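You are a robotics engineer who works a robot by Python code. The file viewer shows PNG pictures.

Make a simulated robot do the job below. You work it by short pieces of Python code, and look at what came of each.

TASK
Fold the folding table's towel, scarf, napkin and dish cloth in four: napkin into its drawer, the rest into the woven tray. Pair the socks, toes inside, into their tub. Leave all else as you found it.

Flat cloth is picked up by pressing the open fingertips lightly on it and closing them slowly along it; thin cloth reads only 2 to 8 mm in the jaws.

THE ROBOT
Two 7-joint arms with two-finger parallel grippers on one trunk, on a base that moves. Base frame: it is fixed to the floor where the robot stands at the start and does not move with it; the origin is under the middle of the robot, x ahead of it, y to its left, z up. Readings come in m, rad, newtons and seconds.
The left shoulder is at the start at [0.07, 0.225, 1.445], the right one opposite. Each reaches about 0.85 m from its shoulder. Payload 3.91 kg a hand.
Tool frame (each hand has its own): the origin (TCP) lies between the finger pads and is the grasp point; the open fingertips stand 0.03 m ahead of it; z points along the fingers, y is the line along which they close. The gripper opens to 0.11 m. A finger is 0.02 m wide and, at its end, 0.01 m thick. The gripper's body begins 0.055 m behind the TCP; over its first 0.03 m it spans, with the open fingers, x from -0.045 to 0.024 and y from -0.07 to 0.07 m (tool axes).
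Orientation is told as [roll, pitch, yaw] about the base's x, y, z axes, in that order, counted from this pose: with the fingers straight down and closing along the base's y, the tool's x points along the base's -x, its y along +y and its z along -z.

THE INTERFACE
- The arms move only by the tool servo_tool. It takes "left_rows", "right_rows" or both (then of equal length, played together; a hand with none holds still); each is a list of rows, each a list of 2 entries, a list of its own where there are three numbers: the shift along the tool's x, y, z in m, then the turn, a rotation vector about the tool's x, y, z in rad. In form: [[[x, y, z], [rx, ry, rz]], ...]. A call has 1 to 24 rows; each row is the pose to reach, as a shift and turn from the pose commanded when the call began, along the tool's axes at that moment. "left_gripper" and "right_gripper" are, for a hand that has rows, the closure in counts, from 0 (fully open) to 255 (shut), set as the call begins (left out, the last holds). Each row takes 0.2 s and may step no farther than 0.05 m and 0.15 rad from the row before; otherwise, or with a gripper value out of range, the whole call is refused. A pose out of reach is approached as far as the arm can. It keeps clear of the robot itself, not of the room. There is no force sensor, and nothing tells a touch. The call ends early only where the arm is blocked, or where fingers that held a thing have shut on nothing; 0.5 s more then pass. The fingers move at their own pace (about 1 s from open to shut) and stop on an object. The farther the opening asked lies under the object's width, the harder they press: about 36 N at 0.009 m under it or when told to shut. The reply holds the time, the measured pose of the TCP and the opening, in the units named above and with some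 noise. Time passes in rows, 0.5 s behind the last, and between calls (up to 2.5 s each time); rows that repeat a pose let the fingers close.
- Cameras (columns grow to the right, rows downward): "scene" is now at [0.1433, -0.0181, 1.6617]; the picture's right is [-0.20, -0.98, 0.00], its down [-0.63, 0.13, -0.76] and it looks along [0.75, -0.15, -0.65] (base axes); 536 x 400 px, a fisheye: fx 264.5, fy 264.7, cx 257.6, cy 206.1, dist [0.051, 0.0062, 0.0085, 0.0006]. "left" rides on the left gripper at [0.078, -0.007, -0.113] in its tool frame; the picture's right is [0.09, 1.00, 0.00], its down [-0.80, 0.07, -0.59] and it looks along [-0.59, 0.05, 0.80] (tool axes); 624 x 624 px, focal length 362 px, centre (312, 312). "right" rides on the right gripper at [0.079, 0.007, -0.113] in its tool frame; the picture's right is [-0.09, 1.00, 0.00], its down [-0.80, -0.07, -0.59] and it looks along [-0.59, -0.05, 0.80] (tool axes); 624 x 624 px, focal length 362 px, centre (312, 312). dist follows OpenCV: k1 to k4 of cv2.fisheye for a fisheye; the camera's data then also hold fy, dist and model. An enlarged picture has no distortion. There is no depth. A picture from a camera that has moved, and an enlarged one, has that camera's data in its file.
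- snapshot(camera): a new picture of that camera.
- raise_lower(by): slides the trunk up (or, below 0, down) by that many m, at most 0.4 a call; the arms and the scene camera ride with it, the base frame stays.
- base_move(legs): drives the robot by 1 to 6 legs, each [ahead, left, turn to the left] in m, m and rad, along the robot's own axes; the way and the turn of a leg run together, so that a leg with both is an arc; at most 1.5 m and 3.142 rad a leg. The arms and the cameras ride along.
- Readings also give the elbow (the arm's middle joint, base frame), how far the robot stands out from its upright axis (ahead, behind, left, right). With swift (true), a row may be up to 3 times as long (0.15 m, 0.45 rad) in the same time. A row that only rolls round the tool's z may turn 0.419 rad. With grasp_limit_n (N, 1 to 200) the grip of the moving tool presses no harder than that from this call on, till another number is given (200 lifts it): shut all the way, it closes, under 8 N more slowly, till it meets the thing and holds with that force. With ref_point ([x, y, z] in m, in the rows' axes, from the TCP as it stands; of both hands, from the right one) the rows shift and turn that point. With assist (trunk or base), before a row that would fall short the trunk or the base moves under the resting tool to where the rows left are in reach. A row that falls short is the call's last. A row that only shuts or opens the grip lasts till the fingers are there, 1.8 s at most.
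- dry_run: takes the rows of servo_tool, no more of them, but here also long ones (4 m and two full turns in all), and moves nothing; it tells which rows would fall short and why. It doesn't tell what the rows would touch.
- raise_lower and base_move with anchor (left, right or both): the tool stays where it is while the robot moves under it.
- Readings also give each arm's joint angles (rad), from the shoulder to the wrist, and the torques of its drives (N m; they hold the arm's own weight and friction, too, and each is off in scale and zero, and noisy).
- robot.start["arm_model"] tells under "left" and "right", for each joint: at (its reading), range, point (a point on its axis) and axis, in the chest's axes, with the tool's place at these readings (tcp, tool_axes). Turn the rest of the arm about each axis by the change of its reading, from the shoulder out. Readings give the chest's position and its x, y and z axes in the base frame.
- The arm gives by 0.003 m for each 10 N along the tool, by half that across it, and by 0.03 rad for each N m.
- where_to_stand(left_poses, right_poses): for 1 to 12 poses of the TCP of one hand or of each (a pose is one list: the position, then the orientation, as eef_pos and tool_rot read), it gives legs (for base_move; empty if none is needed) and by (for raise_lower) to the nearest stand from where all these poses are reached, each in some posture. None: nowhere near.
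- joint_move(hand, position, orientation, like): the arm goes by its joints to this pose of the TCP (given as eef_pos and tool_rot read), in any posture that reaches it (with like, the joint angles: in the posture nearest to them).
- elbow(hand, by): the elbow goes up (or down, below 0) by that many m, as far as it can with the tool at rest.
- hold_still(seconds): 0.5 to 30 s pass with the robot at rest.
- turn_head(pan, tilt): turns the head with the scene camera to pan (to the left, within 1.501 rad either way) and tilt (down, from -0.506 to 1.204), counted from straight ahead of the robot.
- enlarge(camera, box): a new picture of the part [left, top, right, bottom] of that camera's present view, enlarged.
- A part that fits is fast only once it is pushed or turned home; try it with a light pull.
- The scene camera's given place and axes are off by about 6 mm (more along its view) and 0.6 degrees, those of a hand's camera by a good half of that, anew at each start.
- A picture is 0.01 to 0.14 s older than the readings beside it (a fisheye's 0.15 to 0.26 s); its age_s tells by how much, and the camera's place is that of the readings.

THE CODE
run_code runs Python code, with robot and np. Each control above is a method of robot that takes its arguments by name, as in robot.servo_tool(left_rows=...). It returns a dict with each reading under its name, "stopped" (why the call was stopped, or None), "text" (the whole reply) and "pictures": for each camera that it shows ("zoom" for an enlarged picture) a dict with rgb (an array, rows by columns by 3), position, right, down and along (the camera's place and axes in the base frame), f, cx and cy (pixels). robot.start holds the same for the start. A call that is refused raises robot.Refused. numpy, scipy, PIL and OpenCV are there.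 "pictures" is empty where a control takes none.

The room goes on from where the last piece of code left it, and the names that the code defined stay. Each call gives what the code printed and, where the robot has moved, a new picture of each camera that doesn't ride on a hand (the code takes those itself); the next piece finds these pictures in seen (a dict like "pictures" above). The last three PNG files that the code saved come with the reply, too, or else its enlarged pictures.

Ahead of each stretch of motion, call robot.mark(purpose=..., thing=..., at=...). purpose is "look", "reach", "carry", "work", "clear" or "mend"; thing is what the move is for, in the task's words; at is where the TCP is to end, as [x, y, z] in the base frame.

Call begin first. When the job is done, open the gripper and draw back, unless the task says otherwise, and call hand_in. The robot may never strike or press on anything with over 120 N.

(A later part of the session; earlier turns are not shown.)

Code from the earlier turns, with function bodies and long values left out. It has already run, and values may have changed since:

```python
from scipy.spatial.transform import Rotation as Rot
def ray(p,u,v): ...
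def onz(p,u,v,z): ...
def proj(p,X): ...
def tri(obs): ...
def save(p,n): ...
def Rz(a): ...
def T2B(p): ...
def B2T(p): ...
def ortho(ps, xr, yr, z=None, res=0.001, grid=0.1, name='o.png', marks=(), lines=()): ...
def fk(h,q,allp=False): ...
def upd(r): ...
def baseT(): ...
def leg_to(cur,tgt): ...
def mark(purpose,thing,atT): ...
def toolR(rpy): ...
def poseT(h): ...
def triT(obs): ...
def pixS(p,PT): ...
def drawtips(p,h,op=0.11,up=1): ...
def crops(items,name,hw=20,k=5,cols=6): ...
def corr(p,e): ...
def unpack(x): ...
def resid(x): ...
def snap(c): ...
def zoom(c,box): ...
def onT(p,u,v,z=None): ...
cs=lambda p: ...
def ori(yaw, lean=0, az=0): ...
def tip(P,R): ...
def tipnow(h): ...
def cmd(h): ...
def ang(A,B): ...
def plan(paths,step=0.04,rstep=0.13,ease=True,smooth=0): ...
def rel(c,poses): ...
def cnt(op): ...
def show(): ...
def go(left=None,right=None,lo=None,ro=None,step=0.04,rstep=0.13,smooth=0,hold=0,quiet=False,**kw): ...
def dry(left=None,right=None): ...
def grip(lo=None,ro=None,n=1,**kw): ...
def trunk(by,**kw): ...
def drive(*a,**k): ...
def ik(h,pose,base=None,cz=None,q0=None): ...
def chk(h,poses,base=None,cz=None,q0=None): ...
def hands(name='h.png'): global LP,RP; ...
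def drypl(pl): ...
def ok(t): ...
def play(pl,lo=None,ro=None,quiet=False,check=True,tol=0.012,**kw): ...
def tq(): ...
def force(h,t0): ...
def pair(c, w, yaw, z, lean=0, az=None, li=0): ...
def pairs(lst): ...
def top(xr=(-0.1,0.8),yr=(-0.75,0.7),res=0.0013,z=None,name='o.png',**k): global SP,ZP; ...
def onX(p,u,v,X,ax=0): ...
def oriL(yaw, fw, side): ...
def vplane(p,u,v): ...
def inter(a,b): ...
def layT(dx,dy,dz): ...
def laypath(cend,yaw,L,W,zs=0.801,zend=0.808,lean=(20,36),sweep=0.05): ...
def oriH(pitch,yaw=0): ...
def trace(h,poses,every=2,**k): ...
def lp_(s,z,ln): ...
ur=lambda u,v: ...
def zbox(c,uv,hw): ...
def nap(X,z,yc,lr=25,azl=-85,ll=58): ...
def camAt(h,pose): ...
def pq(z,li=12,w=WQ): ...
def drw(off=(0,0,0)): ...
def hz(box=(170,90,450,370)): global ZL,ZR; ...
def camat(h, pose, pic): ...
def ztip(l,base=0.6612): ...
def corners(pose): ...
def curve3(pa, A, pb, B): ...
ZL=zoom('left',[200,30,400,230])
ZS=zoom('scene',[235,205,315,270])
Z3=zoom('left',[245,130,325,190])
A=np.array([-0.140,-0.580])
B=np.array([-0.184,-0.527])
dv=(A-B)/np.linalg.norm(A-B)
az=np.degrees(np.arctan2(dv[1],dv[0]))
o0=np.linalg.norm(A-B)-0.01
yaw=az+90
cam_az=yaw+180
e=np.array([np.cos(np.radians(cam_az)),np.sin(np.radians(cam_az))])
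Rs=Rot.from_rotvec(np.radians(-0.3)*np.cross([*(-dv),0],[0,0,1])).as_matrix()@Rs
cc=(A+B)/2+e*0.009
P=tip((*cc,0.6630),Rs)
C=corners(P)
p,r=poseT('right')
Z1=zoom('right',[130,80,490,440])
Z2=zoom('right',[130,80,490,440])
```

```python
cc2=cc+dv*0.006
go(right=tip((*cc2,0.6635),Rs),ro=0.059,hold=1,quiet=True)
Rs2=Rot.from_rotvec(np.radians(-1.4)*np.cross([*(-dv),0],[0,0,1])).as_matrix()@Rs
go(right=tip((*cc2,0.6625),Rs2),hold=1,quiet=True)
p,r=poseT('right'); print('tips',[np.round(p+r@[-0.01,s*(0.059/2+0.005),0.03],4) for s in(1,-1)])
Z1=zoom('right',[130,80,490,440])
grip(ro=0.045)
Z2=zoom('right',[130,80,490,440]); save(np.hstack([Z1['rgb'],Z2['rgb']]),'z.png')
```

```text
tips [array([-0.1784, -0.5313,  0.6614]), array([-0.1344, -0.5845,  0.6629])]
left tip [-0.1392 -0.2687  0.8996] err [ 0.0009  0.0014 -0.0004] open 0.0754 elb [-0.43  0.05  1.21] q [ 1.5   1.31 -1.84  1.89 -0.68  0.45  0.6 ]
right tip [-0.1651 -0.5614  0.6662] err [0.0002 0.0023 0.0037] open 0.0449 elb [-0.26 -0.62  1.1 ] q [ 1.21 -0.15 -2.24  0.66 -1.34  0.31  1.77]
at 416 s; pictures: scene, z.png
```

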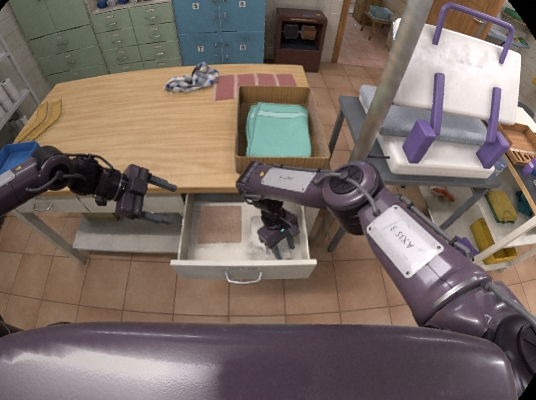

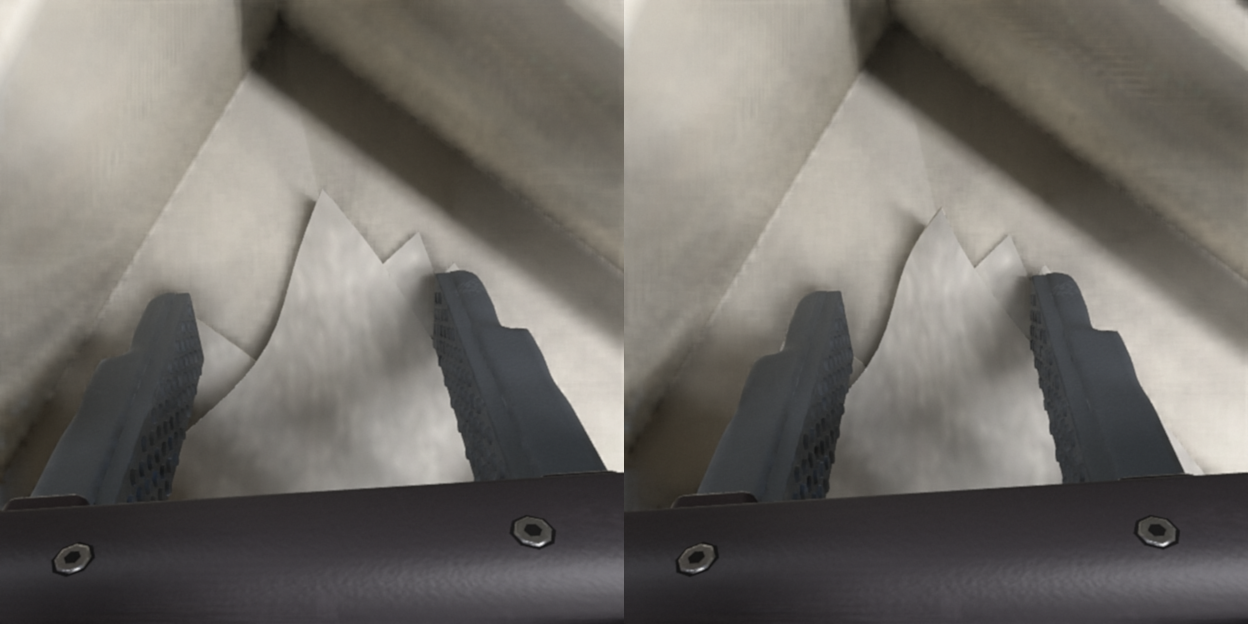

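```python
cc2=cc+dv*0.008
go(right=tip((*cc2,0.6635),Rs2),ro=0.057,hold=1,quiet=True)
Rs2=Rot.from_rotvec(np.radians(2.1)*np.cross([*(-dv),0],[0,0,1])).as_matrix()@Rs
go(right=tip((*cc2,0.6622),Rs2),hold=1,quiet=True)
p,r=poseT('right'); print('tips',[np.round(p+r@[-0.01,s*(0.057/2+0.005),0.03],4) for s in(1,-1)])
Z1=zoom('right',[130,80,490,440])
grip(ro=0.043)
Z2=zoom('right',[130,80,490,440]); save(np.hstack([Z1['rgb'],Z2['rgb']]),'z.png')
```

```text
tips [array([-0.1765, -0.5329,  0.6622]), array([-0.1338, -0.5845,  0.6602])]
left tip [-0.1388 -0.2688  0.8996] err [ 0.0012  0.0012 -0.0004] open 0.0754 elb [-0.43  0.05  1.21] q [ 1.5   1.31 -1.84  1.89 -0.68  0.45  0.6 ]
right tip [-0.1624 -0.564   0.6653] err [0.0014 0.0013 0.0031] open 0.042 elb [-0.26 -0.63  1.1 ] q [ 1.2  -0.14 -2.25  0.62 -1.33  0.36  1.71]
at 418 s; pictures: scene, z.png
```

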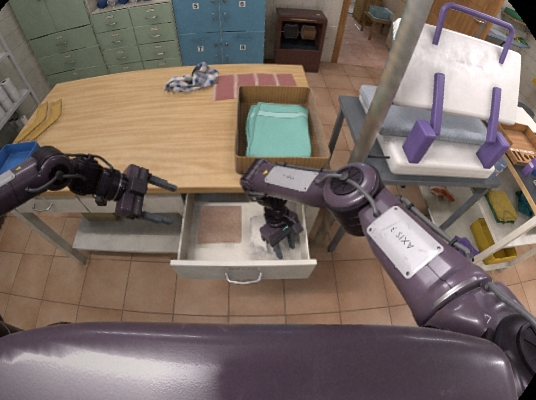

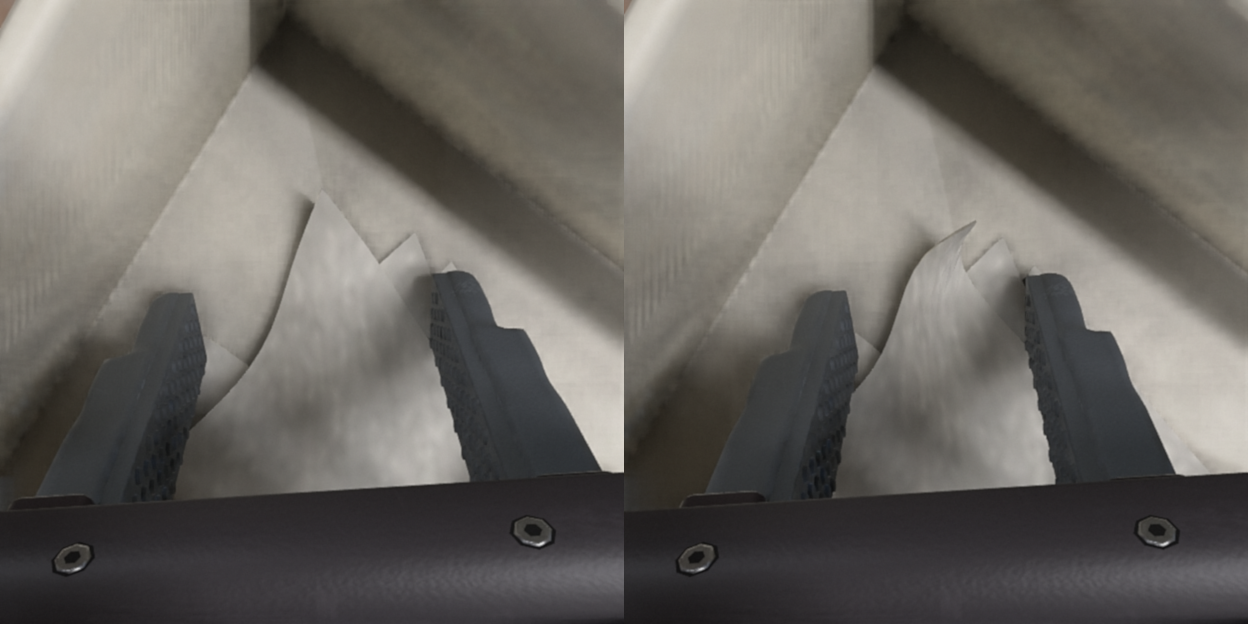

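```python
Rs3=Rot.from_rotvec(np.radians(3.8)*np.cross([*(-dv),0],[0,0,1])).as_matrix()@Rs
go(right=tip((*cc2,0.6622),Rs3),ro=0.017,hold=3)
Z1=zoom('right',[130,80,490,440])
mark('clear','napkin',(-0.14,-0.55,0.80))
go(right=[tip((*(cc2-e*0.004),0.69),Rs3),tip((-0.14,-0.555,0.74),ori(50,12,cam_az)),tip((-0.13,-0.56,0.785),ori(70,4,cam_az))],step=0.03,smooth=1)
Z2=zoom('right',[150,60,470,380]); ZL=zoom('left',[200,30,400,230]); save(np.hstack([Z1['rgb'],Z2['rgb']]),'z.png'); save(ZL,'zl.png'); ZS=zoom('scene',[225,185,315,275]); save(ZS,'zs.png')
```

```text
left tip [-0.1389 -0.2687  0.8995] err [ 0.0011  0.0013 -0.0005] open 0.0754 elb [-0.43  0.05  1.21] q [ 1.5   1.31 -1.84  1.89 -0.68  0.45  0.6 ]
right tip [-0.1616 -0.5644  0.6653] err [0.0021 0.001  0.0032] open 0.0173 elb [-0.26 -0.63  1.1 ] q [ 1.2  -0.14 -2.25  0.6  -1.33  0.38  1.68]
left tip [-0.1387 -0.2688  0.8993] err [ 0.0014  0.0012 -0.0007] open 0.0754 elb [-0.43  0.05  1.21] q [ 1.5   1.31 -1.84  1.89 -0.68  0.45  0.59]
right tip [-0.1303 -0.5591  0.7859] err [-0.0004  0.001   0.0009] open 0.017 elb [-0.24 -0.77  1.22] q [ 1.59  0.34 -2.08  1.52 -1.14  0.07  1.52]
at 421 s; pictures: scene, z.png, zl.png, zs.png
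```

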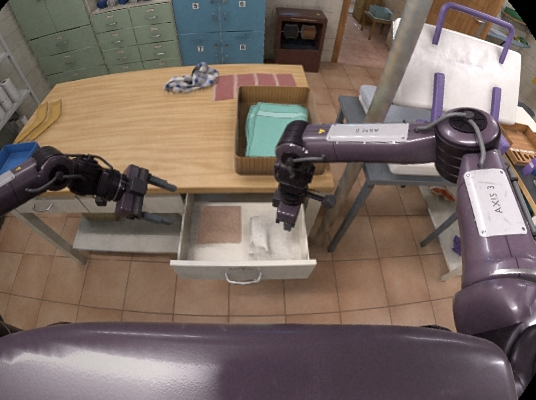

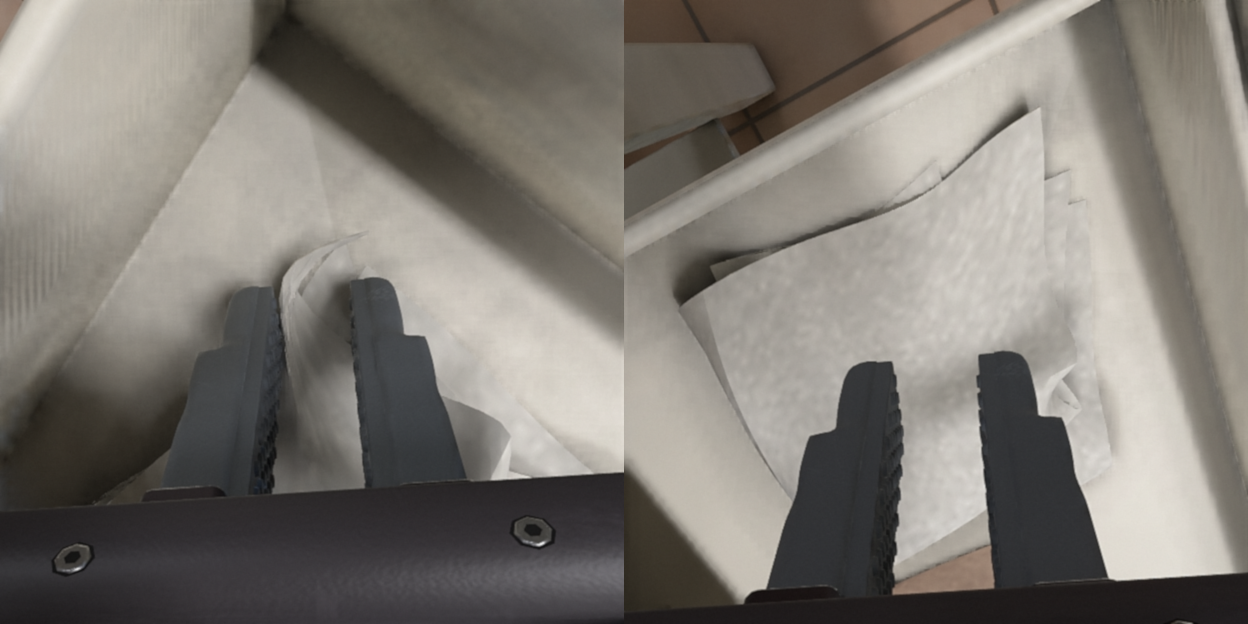

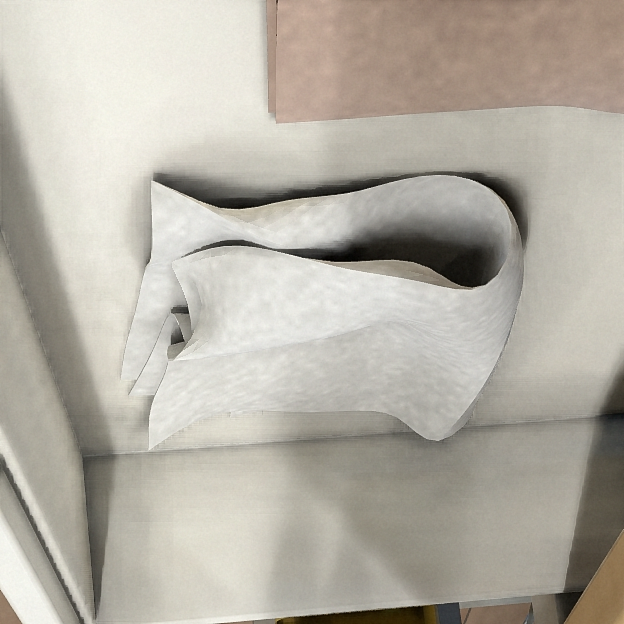

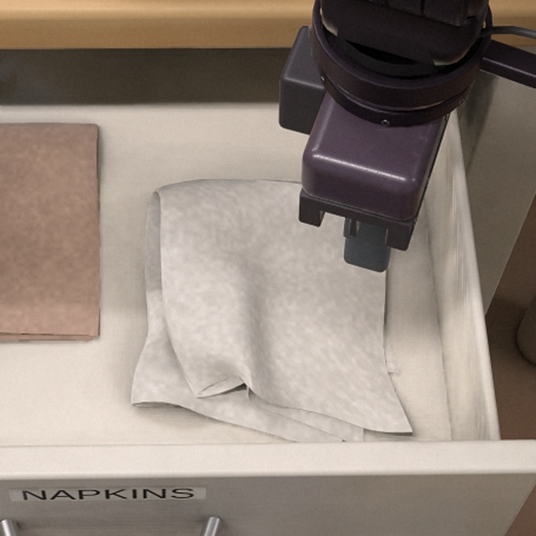

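```python
pts={}
for nm,(u,v),z in[('L4',(937,158),.66),('L1',(1040,106),.667),('L3',(1070,170),.661),('L2',(1085,202),.663)]:
    pts[nm]=onT(Z2,u-624,v,z); print(nm,np.round(pts[nm],3))
print('max',max(np.linalg.norm(a-b) for a in pts.values() for b in pts.values()))
print('lower tube end',triT([(ZL,152,181),(ZS,132,403)]))
print('upper tube end',triT([(ZL,173,263),(ZS,196,396)]))
print('ridge',triT([(ZL,180,358),(ZS,246,380)]))
print('loop top',triT([(ZL,470,288),(ZS,160,195)]))
print('outer crease R',triT([(Z2,679-624,306),(ZL,440,440)]))
ortho([ZS],(-0.22,-0.02),(-0.62,-0.42),z=0.668,res=0.0004,grid=0.02)
```

```text
L4 [-0.146 -0.588  0.66 ]
L1 [-0.184 -0.589  0.667]
L3 [-0.187 -0.565  0.661]
L2 [-0.188 -0.553  0.663]
max 0.05522178891070905
lower tube end (array([-0.1638, -0.4451,  0.6607]), array([0.0001, 0.0001]))
upper tube end (array([-0.161 , -0.4791,  0.6643]), array([0.0004, 0.0004]))
ridge (array([-0.1617, -0.5044,  0.6847]), array([0.0006, 0.0006]))
loop top (array([-0.0596, -0.4596,  0.6966]), array([0.002, 0.002]))
outer crease R (array([-0.0475, -0.5865,  0.6814]), array([0.0047, 0.0047]))
at 421 s; pictures: o.png
```

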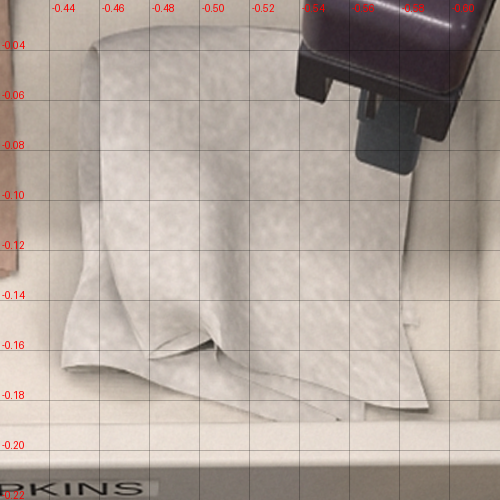

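```python
R0=ori(0)
mark('work','napkin',(-0.148,-0.495,0.69))
go(right=[tip((-0.14,-0.53,0.76),ori(35)),tip((-0.148,-0.506,0.71),R0),tip((-0.148,-0.506,0.68),R0),tip((-0.148,-0.506,0.6618),R0)],ro=0.036,step=0.03,smooth=1,quiet=True)
go(right=[tip((-0.148,-0.499,0.6618),R0),tip((-0.148,-0.491,0.6618),R0)],ro=0.066,step=0.004,grasp_limit_n=25)
Rp=ori(0,10,0)
go(right=[tip((-0.146,-0.492,0.69),R0),tip((-0.10,-0.50,0.715),ori(0,5,0)),tip((-0.066,-0.508,0.705),Rp)],ro=0.08,step=0.03,smooth=1)
Z2=zoom('right',[100,20,540,460]); ZL=zoom('left',[200,30,400,230]); save(np.hstack([ZL['rgb'],Z2['rgb']]),'z.png')
```

```text
left tip [-0.1388 -0.2688  0.8994] err [ 0.0013  0.0012 -0.0006] open 0.0754 elb [-0.43  0.05  1.21] q [ 1.5   1.31 -1.84  1.89 -0.68  0.45  0.59]
right tip [-0.1475 -0.4912  0.6629] err [ 0.0006 -0.0002  0.0011] open 0.0658 elb [-0.26 -0.71  1.1 ] q [ 1.2   0.16 -1.94  1.19 -1.04 -0.19  2.61]
left tip [-0.1385 -0.2688  0.8993] err [ 0.0015  0.0012 -0.0007] open 0.0754 elb [-0.43  0.05  1.21] q [ 1.5   1.31 -1.84  1.89 -0.68  0.45  0.59]
right tip [-0.0662 -0.5076  0.705 ] err [-0.0001  0.0005  0.0001] open 0.0797 elb [-0.25 -0.73  1.13] q [ 1.3   0.2  -1.94  1.18 -0.99 -0.25  2.55]
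at 427 s; pictures: scene, z.png
```

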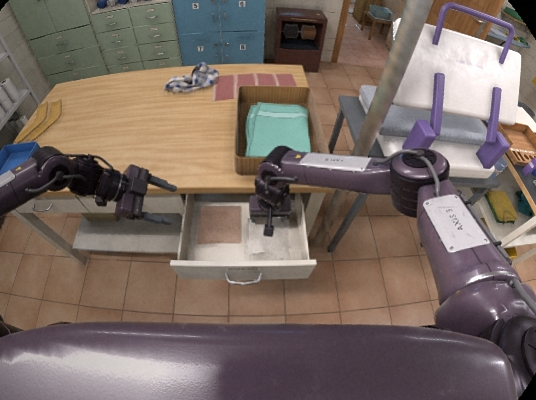

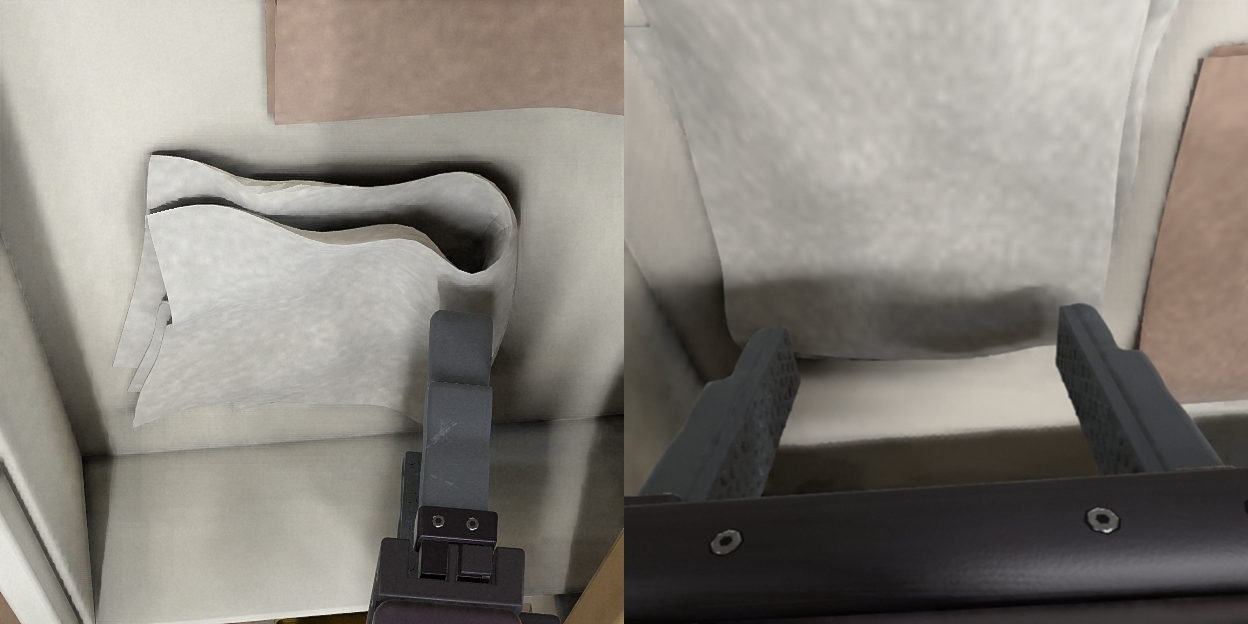

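```python
mark('work','napkin',(-0.064,-0.508,0.695))
go(right=[tip((-0.064,-0.508,0.667),Rp)],step=0.015,quiet=True)
mark('reach','drawer',(-0.28,-0.434,0.756))
RD=ori(0,45,0)
pl=plan({'right':[tip((-0.07,-0.508,0.71),Rp),tip((-0.14,-0.49,0.80),ori(0,15,0)),tip((-0.25,-0.45,0.805),ori(0,35,0)),tip((-0.272,-0.436,0.77),RD),tip((-0.266,-0.434,0.737),RD)]},0.035,0.13,smooth=1)
print(len(pl['right']),drypl(pl))
for p,r in pl['right']: print(np.round(p+r[:,2]*0.03,3)[[0,2]],np.round(p+r@[0.079,0,-0.113],3)[[0,2]],end=' | ')
```

```text
12 every row is in reach
[-0.068  0.687] [-0.17   0.814] | [-0.077  0.714] [-0.181  0.84 ] | [-0.094  0.741] [-0.201  0.865] | [-0.114  0.767] [-0.224  0.888] | [-0.136  0.788] [-0.249  0.907] | [-0.162  0.799] [-0.283  0.909] | [-0.19   0.802] [-0.321  0.9  ] | [-0.219  0.803] [-0.358  0.889] | [-0.245  0.799] [-0.392  0.871] | [-0.261  0.781] [-0.415  0.835] | [-0.267  0.757] [-0.424  0.802] | [-0.266  0.737] [-0.423  0.782] |
at 428 s; pictures: scene
```

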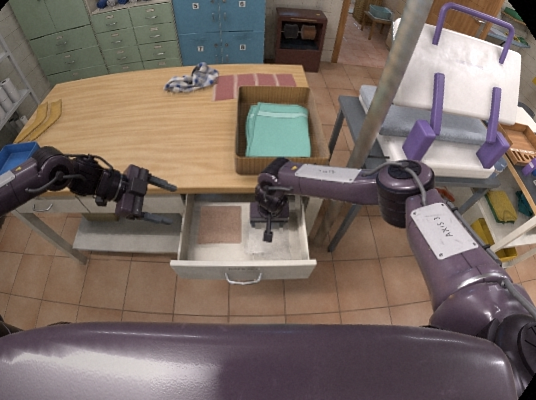

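```python
a={'right':pl['right'][:2]}; 
play(pl,ro=0.0,grasp_limit_n=200)
ZL=zoom('left',[200,30,400,230]); save(ZL,'zl.png'); ZS=zoom('scene',[165,185,325,295]); save(ZS,'zs.png'); hands()
```

```text
left tip [-0.1386 -0.2691  0.8994] err [ 0.0015  0.0009 -0.0006] open 0.0754 elb [-0.43  0.05  1.21] q [ 1.5   1.31 -1.84  1.89 -0.68  0.45  0.59]
right tip [-0.2658 -0.4343  0.737 ] err [ 0.0001 -0.0002 -0.0001] open 0.0 elb [-0.3  -0.74  1.03] q [ 0.92  0.25 -2.06  1.87 -0.35 -1.59  2.4 ]
at 434 s; pictures: scene, zl.png, zs.png, h.png
```

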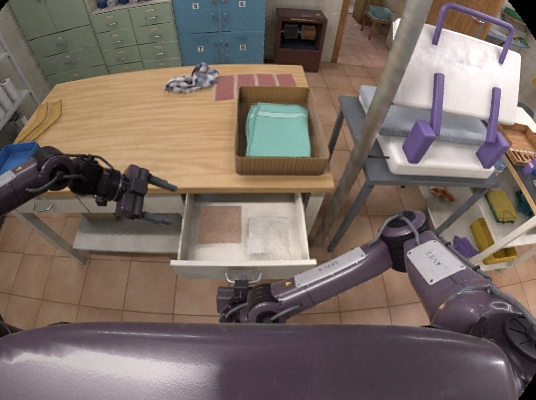

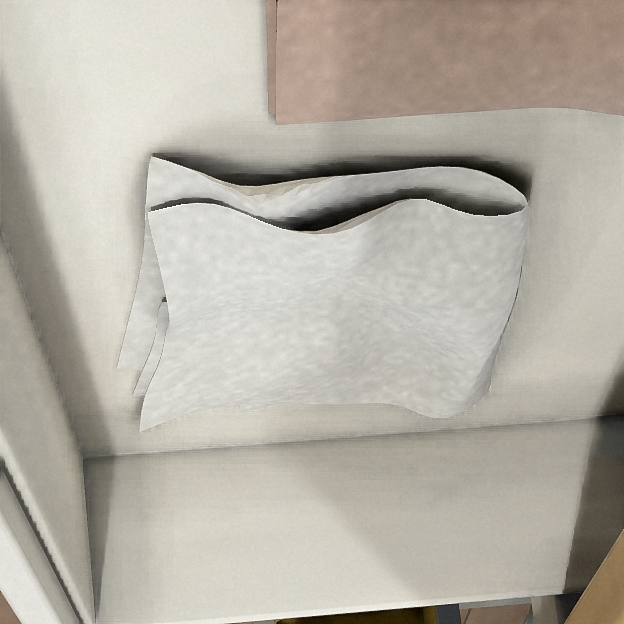

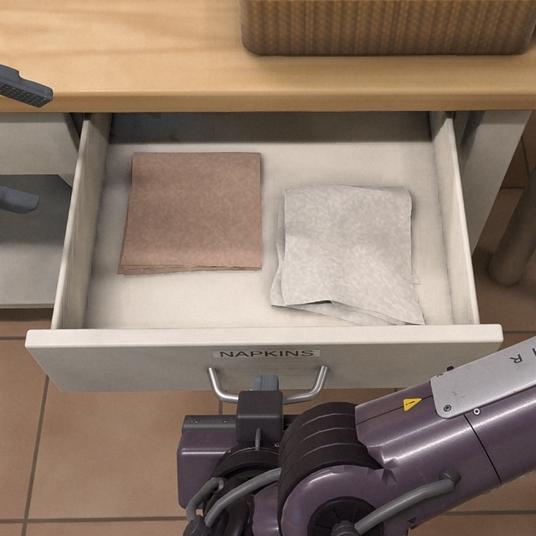

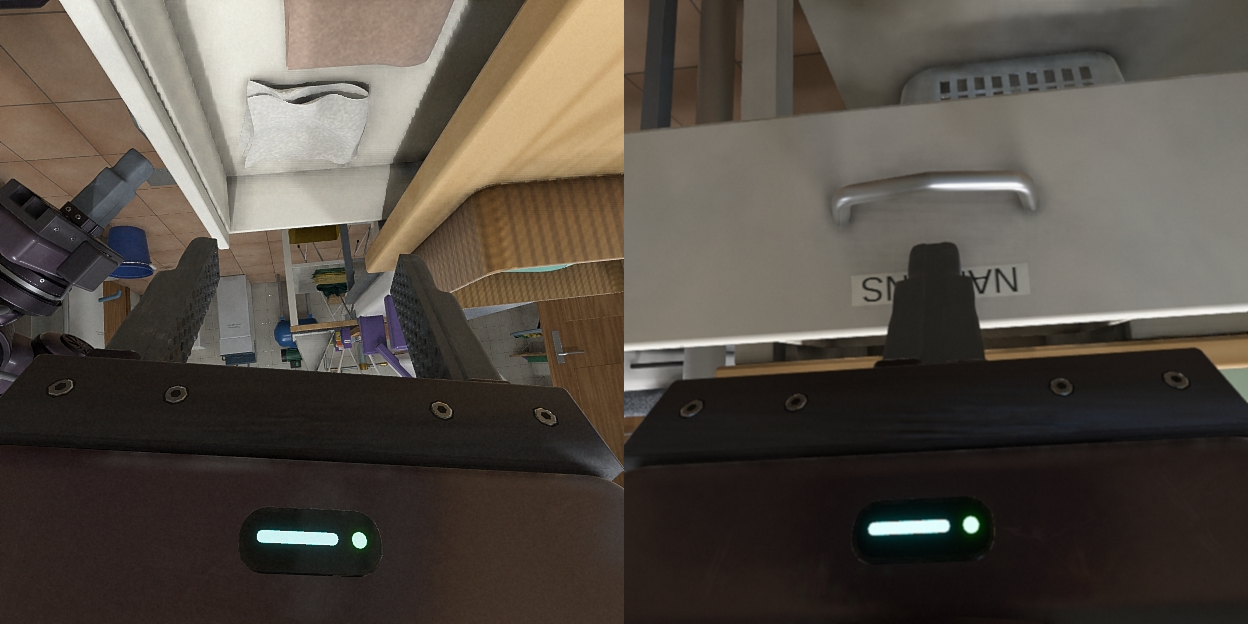

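```python
mark('work','drawer',(-0.028,-0.434,0.752))
t0=tq()
go(right=[tip((-0.25,-0.434,0.732),RD),tip((-0.014,-0.434,0.731),RD)],step=0.022)
print(force('right',t0))
hands(); ZS=zoom('scene',[60,170,345,260]); save(ZS,'zs.png')
```

```text
left tip [-0.139  -0.2687  0.8994] err [ 0.001   0.0013 -0.0006] open 0.0754 elb [-0.43  0.05  1.21] q [ 1.5   1.31 -1.84  1.89 -0.68  0.45  0.6 ]
right tip [-0.0195 -0.4308  0.7306] err [-0.0054  0.003  -0.0002] open 0.0 elb [-0.27 -0.72  1.07] q [ 1.08  0.19 -1.84  1.3  -0.43 -0.98  2.19]
[-20.8  -0.4   0.2]
at 437 s; pictures: scene, h.png, zs.png
```

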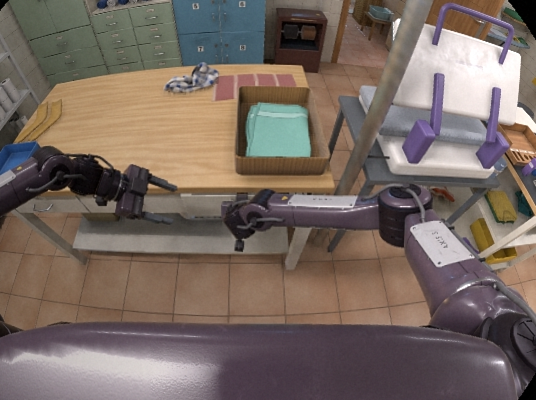

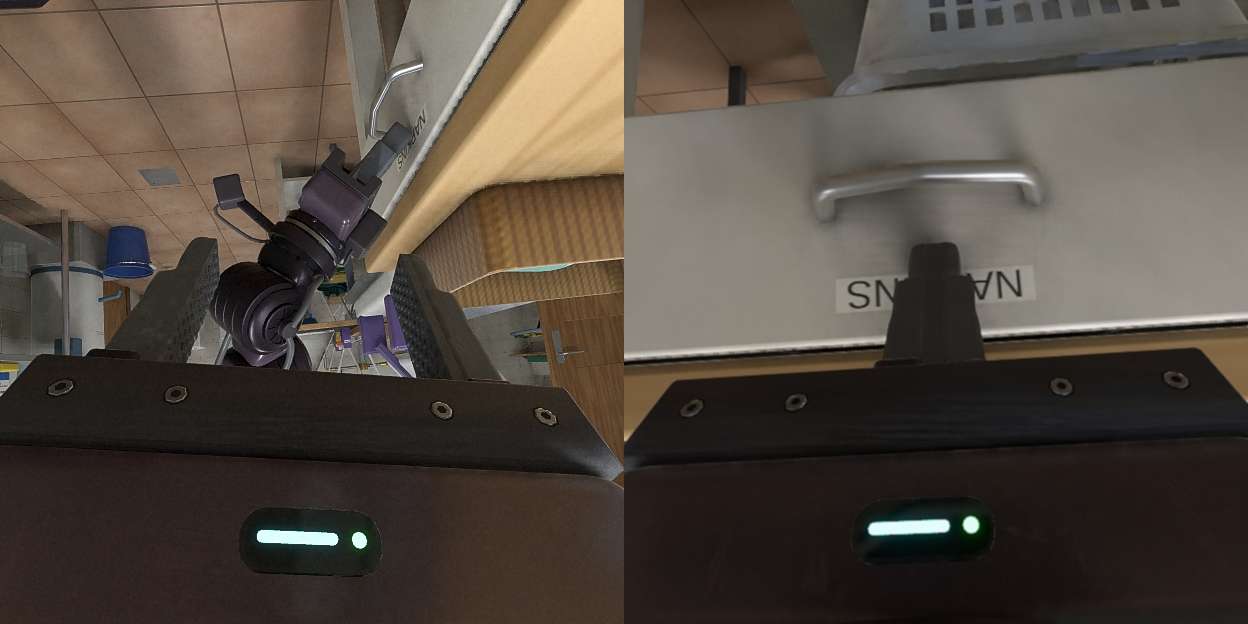

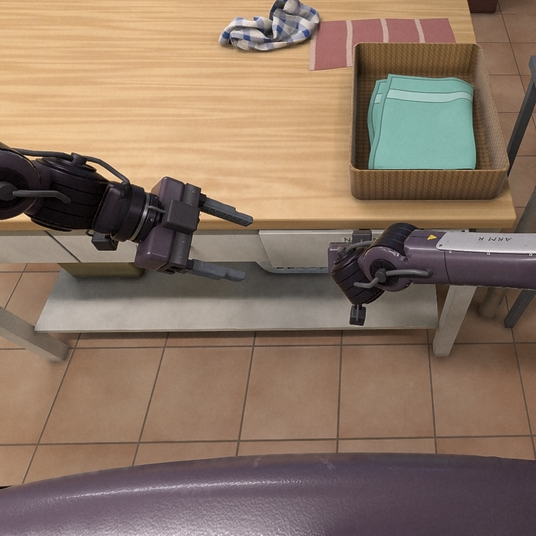

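```python
go(right=[tip((-0.002,-0.434,0.731),RD)],step=0.008,quiet=True); a=tipnow('right'); print(a,force('right',t0))
go(right=[tip((0.002,-0.434,0.731),RD)],step=0.008,quiet=True,tol=0.015); print(tipnow('right'),force('right',t0))
```

```text
[-0.0072 -0.4307  0.7306] [-20.3   0.3  -1.1]
[-0.0062 -0.4307  0.7306] [-27.6  -3.3   2.2]
at 438 s; pictures: scene
```

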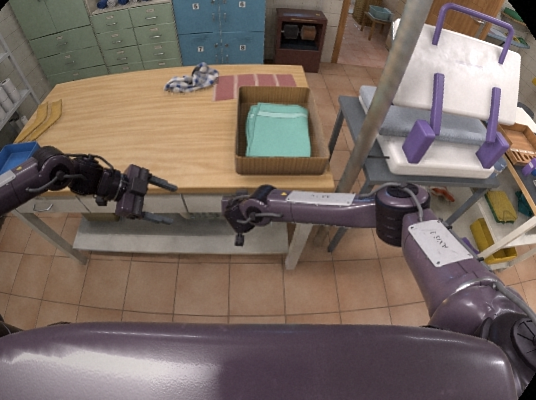

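```python
Z=zoom('scene',[155,50,305,110]); save(Z,'zs.png')
Z1=zoom('scene',[160,52,228,105]); save(Z1,'z1.png')
ortho([Z],(0.38,0.74),(-0.70,0.0),res=0.0006,grid=0.05)
```

```text
at 438 s; pictures: zs.png, z1.png, o.png
```

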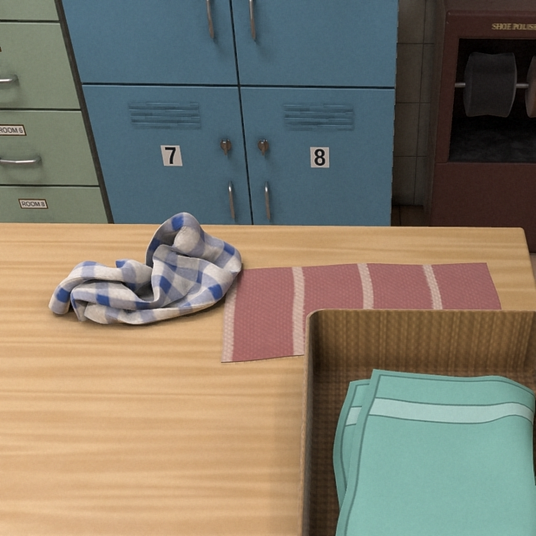

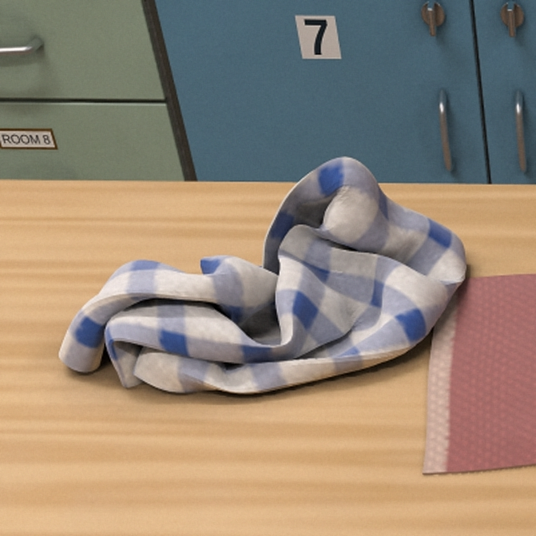

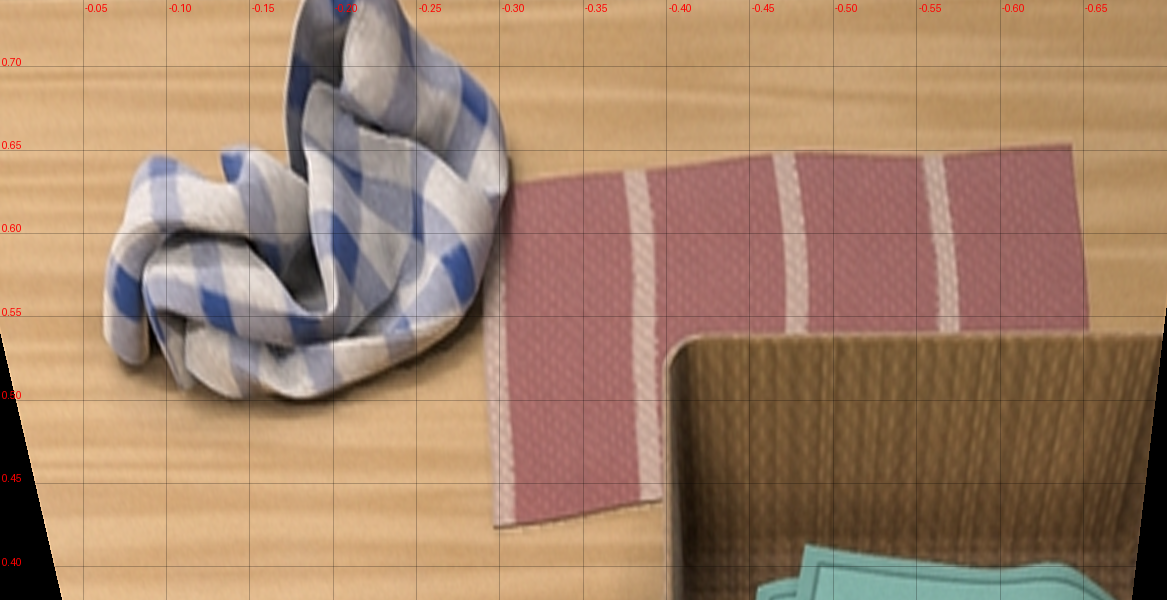

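```python
mark('clear','drawer',(-0.15,-0.62,1.02))
Rp=[tip((-0.06,-0.44,0.755),RD),tip((-0.12,-0.53,0.87),ori(0,42,0)),tip((-0.13,-0.62,1.0),ori(0,45,0))]
l0=cmd('left'); l1=tip((-0.16,-0.20,0.97),pair((0,0),0.1,0,0,15,0,35)[0][1])
Lp=[(0.8*l0[0]+0.2*l1[0],l0[1]),(0.4*l0[0]+0.6*l1[0],l0[1]),l1]
go(left=Lp,right=Rp,ro=0.07,smooth=1,grasp_limit_n=200)
mark('reach','check cloth',(0.18,-0.165,1.02))
drive([-0.295,0.0,0.0])
upd(robot.turn_head(pan=-0.15,tilt=0.85)); show()
```

```text
left tip [-0.1584 -0.1982  0.9694] err [ 0.0017  0.0019 -0.0006] open 0.0754 elb [-0.5   0.07  1.22] q [ 1.68  1.54 -1.72  2.05 -1.    0.4   0.53]
right tip [-0.1303 -0.6196  1.0001] err [-0.0003  0.0004  0.0001] open 0.0701 elb [-0.53 -0.66  0.92] q [-0.06 -0.08  0.    2.46 -0.88 -1.63  0.81]
legs [[0.303 0.458 0.012]] base [-0.3002 -0.0057  0.0105]
left tip [0.1391 0.2634 0.9691] err [0. 0. 0.] open 0.0754 elb [-0.21  0.52  1.22] q [ 1.68  1.54 -1.72  2.04 -1.    0.4   0.53]
right tip [ 0.1745 -0.1571  1.0005] err [0. 0. 0.] open 0.0701 elb [-0.22 -0.2   0.92] q [-0.06 -0.08 -0.    2.46 -0.88 -1.63  0.81]
at 446 s; pictures: scene
```

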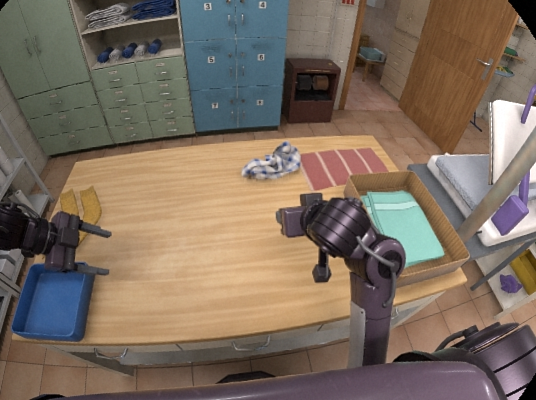

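```python
ZS=zoom('scene',[236,128,308,196]); save(ZS,'zs.png')
RP=snap('right'); uv=pixS(RP,np.array([[0.57,-0.18,0.82]]))[0]; print(uv)
ZR=zbox('right',uv,110); save(ZR['rgb'][::-1,::-1].copy(),'z.png')
```

```text
[301.3596 224.4433]
at 446 s; pictures: zs.png, z.png
```

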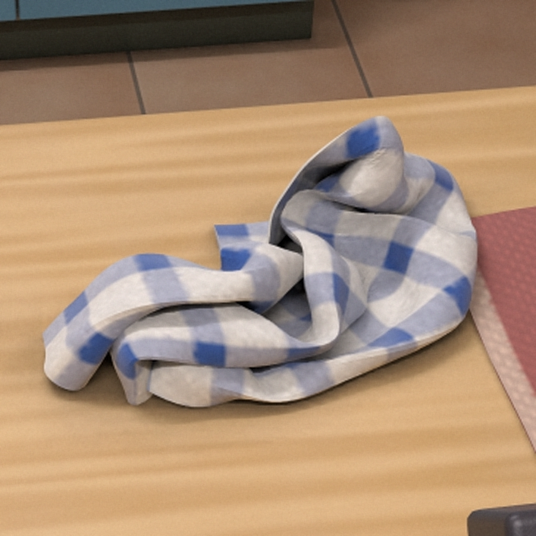

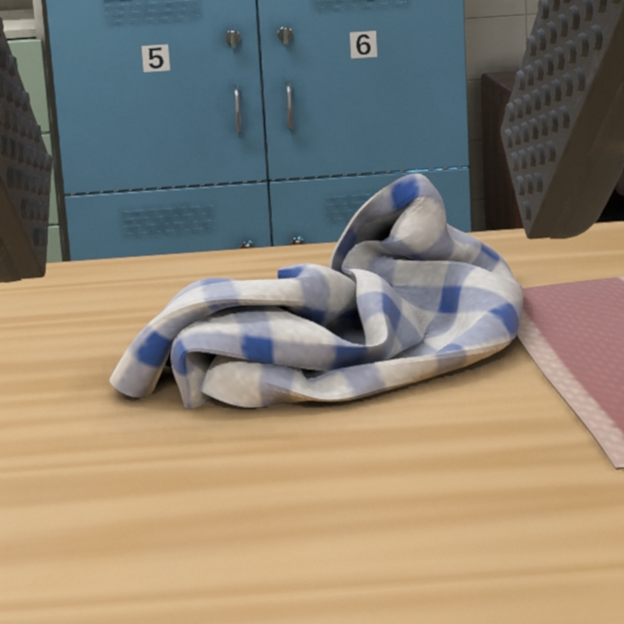

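```python
ZS2=zoom('scene',[238,152,276,190]); save(ZS2,'zs.png')
ZR2=zoom('right',[300,170,380,250]); save(ZR2['rgb'][::-1,::-1].copy(),'z.png')
fl=lambda u,v:(623-u,623-v)
for nm,a,b in[('end1',(46,372),(111,382)),('end2',(136,405),(190,407)),('blue1',(97,345),(152,347)),('blue2',(210,355),(258,348)),('top',(366,140),(405,190)),('blue3',(400,258),(451,298))]:
    print(nm,triT([(ZS,*a),(ZR,*fl(*b))]))
print('far corner',onT(ZS,215,225))
```

```text
end1 (array([ 0.5262, -0.0713,  0.8071]), array([0.0005, 0.0005]))
end2 (array([ 0.5038, -0.1128,  0.801 ]), array([0.0006, 0.0006]))
blue1 (array([ 0.5187, -0.0953,  0.828 ]), array([0., 0.]))
blue2 (array([ 0.5042, -0.1485,  0.8291]), array([0.0008, 0.0008]))
top (array([ 0.5968, -0.2398,  0.8783]), array([0.0006, 0.0006]))
blue3 (array([ 0.5781, -0.2601,  0.8178]), array([0.0011, 0.0011]))
far corner [ 0.6391 -0.1734  0.7997]
at 446 s; pictures: zs.png, z.png
```

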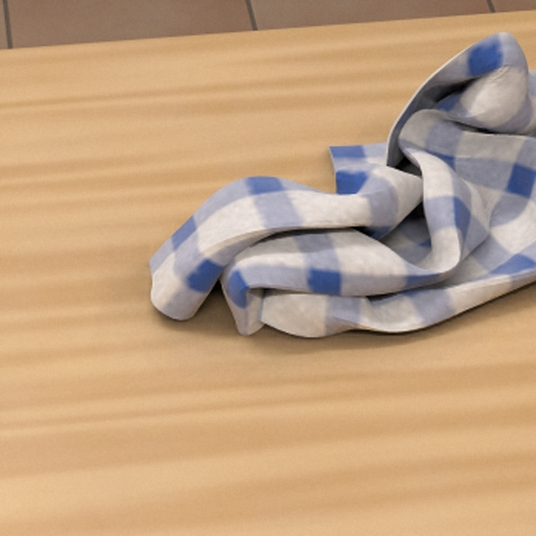

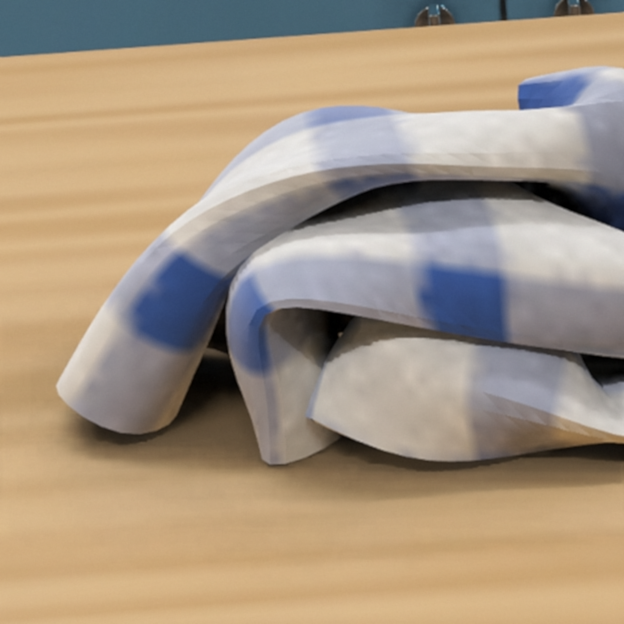

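```python
Rg=ori(12,50,12); g=np.array([0.532,-0.083,0.8125])
pre=tip(g-Rg[:,2]*0.07,Rg)
chk('right',[pre,tip(g,Rg)],cz=1.13)
mark('reach','check cloth',tip(g,Rg)[0])
trunk(-0.09); show()
pl=plan({'right':[pre]},0.04,0.13); print(drypl(pl))
play(pl,ro=0.045)
RP=snap('right'); ZR=zoom('right',[170,90,470,390]); save(ZR['rgb'][::-1,::-1].copy(),'z.png')
```

```text
right [ 0.457 -0.099  0.877] err 0.0000 [ 0.73  0.09 -0.34  1.19 -0.33 -0.96  0.5 ] elbow [-0.01 -0.25  0.92]
right [ 0.51  -0.088  0.832] err 0.0000 [ 0.92  0.01 -0.4   0.72 -0.23 -0.71  0.42] elbow [ 0.02 -0.22  0.97]
chest z 1.1303
left tip [0.1388 0.2632 0.8803] err [0. 0. 0.] open 0.0754 elb [-0.21  0.52  1.13] q [ 1.67  1.54 -1.71  2.04 -1.01  0.4   0.53]
right tip [ 0.1741 -0.1568  0.9118] err [0. 0. 0.] open 0.0701 elb [-0.22 -0.2   0.83] q [-0.05 -0.08 -0.    2.46 -0.87 -1.63  0.81]
every row is in reach
left tip [0.1388 0.2629 0.8792] err [0. 0. 0.] open 0.0754 elb [-0.21  0.52  1.13] q [ 1.67  1.55 -1.71  2.05 -1.01  0.4   0.53]
right tip [ 0.4799 -0.0945  0.856 ] err [ 0.0004 -0.0004 -0.0015] open 0.0451 elb [-0.   -0.28  0.94] q [ 0.79  0.21 -0.48  1.2  -0.48 -0.9   0.78]
at 450 s; pictures: scene, z.png
```

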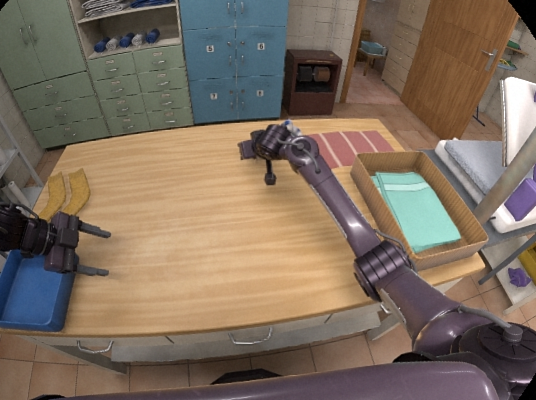

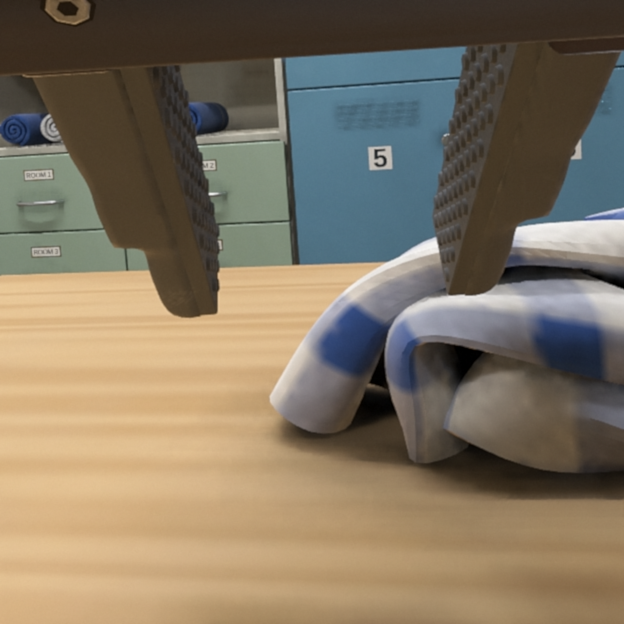

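```python
g=np.array([0.536,-0.078,0.8125])
go(right=tip(g,Rg),step=0.025,quiet=True)
grip(ro=0,grasp_limit_n=25); grip(ro=0)
ZR=zoom('right',[170,90,470,390]); save(ZR['rgb'][::-1,::-1].copy(),'z.png')
```

```text
left tip [0.1389 0.2631 0.879 ] err [0. 0. 0.] open 0.0754 elb [-0.21  0.52  1.13] q [ 1.67  1.55 -1.71  2.05 -1.01  0.4   0.53]
right tip [ 0.5362 -0.0786  0.8111] err [ 0.0002 -0.0006 -0.0014] open 0.0019 elb [ 0.03 -0.24  0.98] q [ 0.98  0.08 -0.57  0.72 -0.32 -0.66  0.65]
left tip [0.1389 0.2631 0.879 ] err [0. 0. 0.] open 0.0754 elb [-0.21  0.52  1.13] q [ 1.67  1.55 -1.71  2.05 -1.01  0.4   0.53]
right tip [ 0.5363 -0.0787  0.8109] err [ 0.0003 -0.0007 -0.0016] open 0.0019 elb [ 0.03 -0.24  0.98] q [ 0.98  0.08 -0.57  0.72 -0.32 -0.66  0.65]
at 455 s; pictures: scene, z.png
```

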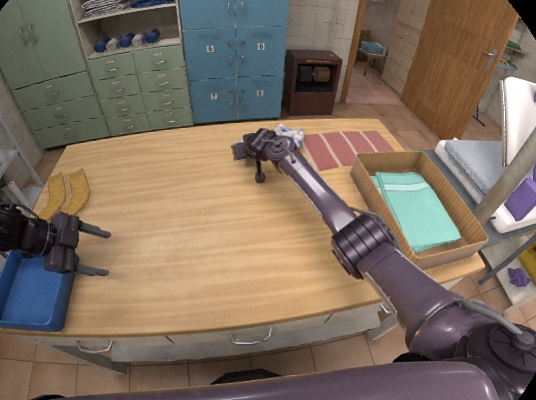

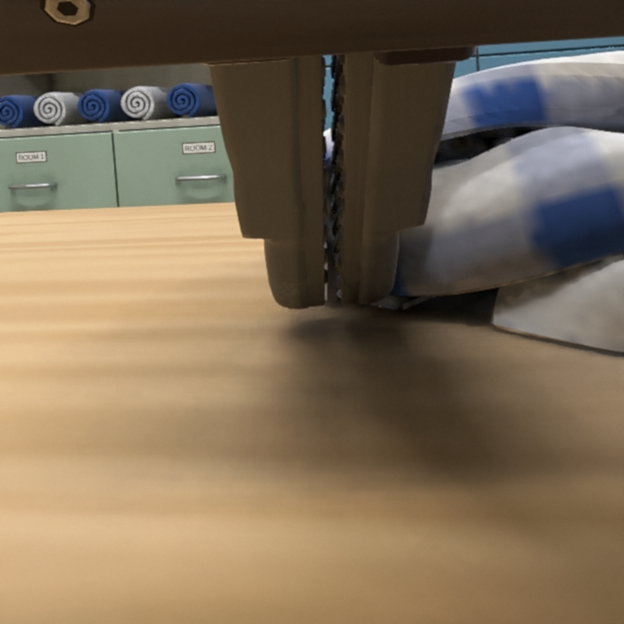

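```python
mark('carry','check cloth',(0.27,-0.02,1.30))
go(right=[tip((0.51,-0.075,0.87),Rg),tip((0.42,-0.05,0.97),ori(12,50,12)),tip((0.29,-0.02,1.06),ori(15,52,15))],step=0.035,smooth=1)
trunk(0.26); show()
ZS=snap('scene'); hands()
```

```text
left tip [0.1391 0.2632 0.8788] err [0. 0. 0.] open 0.0754 elb [-0.21  0.52  1.13] q [ 1.67  1.54 -1.71  2.05 -1.    0.4   0.53]
right tip [ 0.29   -0.0202  1.0594] err [-0.     -0.0001 -0.0006] open 0.0019 elb [-0.05 -0.17  0.9 ] q [ 0.6  -0.15 -0.34  2.02 -0.26 -1.74  0.38]
chest z 1.3905
left tip [0.1397 0.2635 1.1381] err [0. 0. 0.] open 0.0754 elb [-0.21  0.52  1.39] q [ 1.64  1.54 -1.68  2.05 -1.    0.39  0.53]
right tip [ 0.2903 -0.0196  1.3184] err [0. 0. 0.] open 0.0019 elb [-0.05 -0.18  1.16] q [ 0.59 -0.14 -0.34  2.03 -0.25 -1.73  0.38]
at 462 s; pictures: scene, h.png
```

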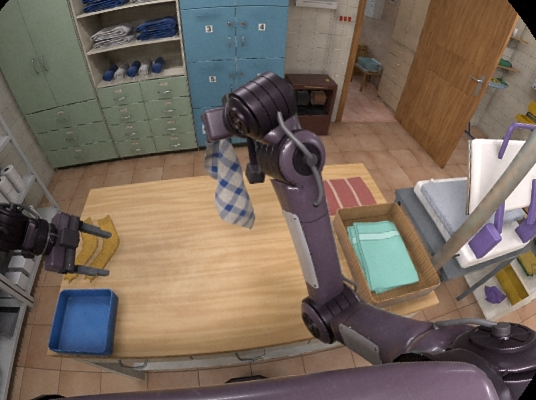

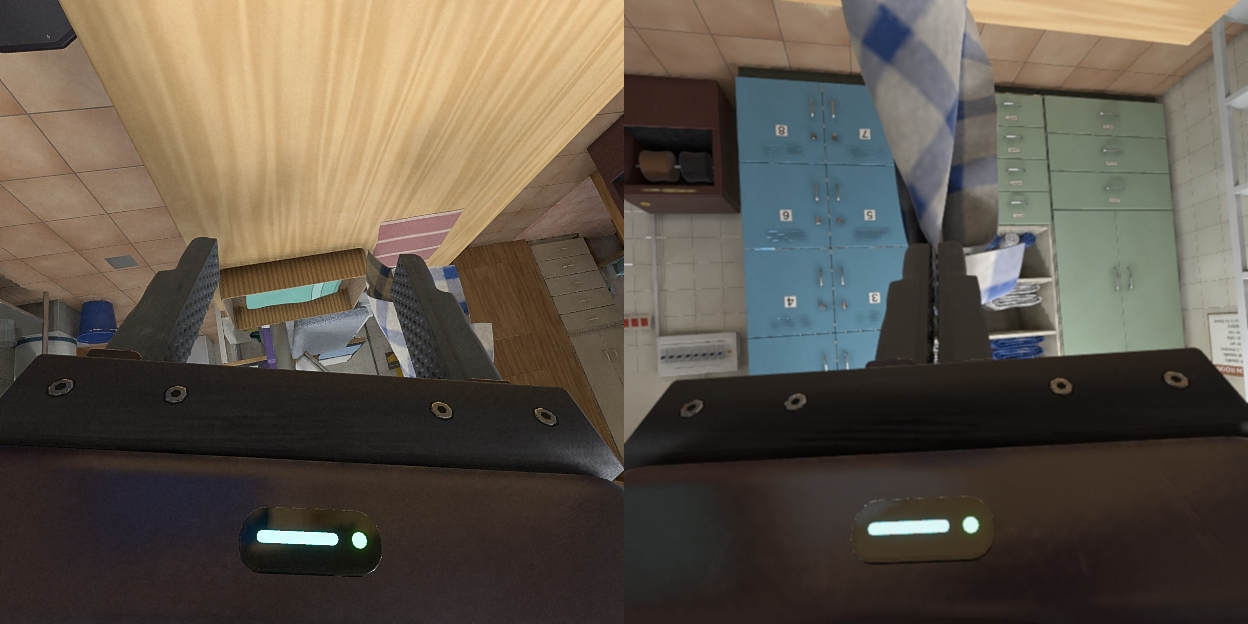

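```python
ZS=zoom('scene',[175,125,285,235]); save(ZS,'zs.png')
ZL=zoom('left',[345,230,505,390]); save(np.ascontiguousarray(ZL['rgb'][::-1,::-1]),'zl.png')
ZR=zoom('right',[260,180,420,340]); save(np.ascontiguousarray(ZR['rgb'][::-1,::-1]),'z.png')
```

```text
at 464 s; pictures: zs.png, zl.png, z.png
```

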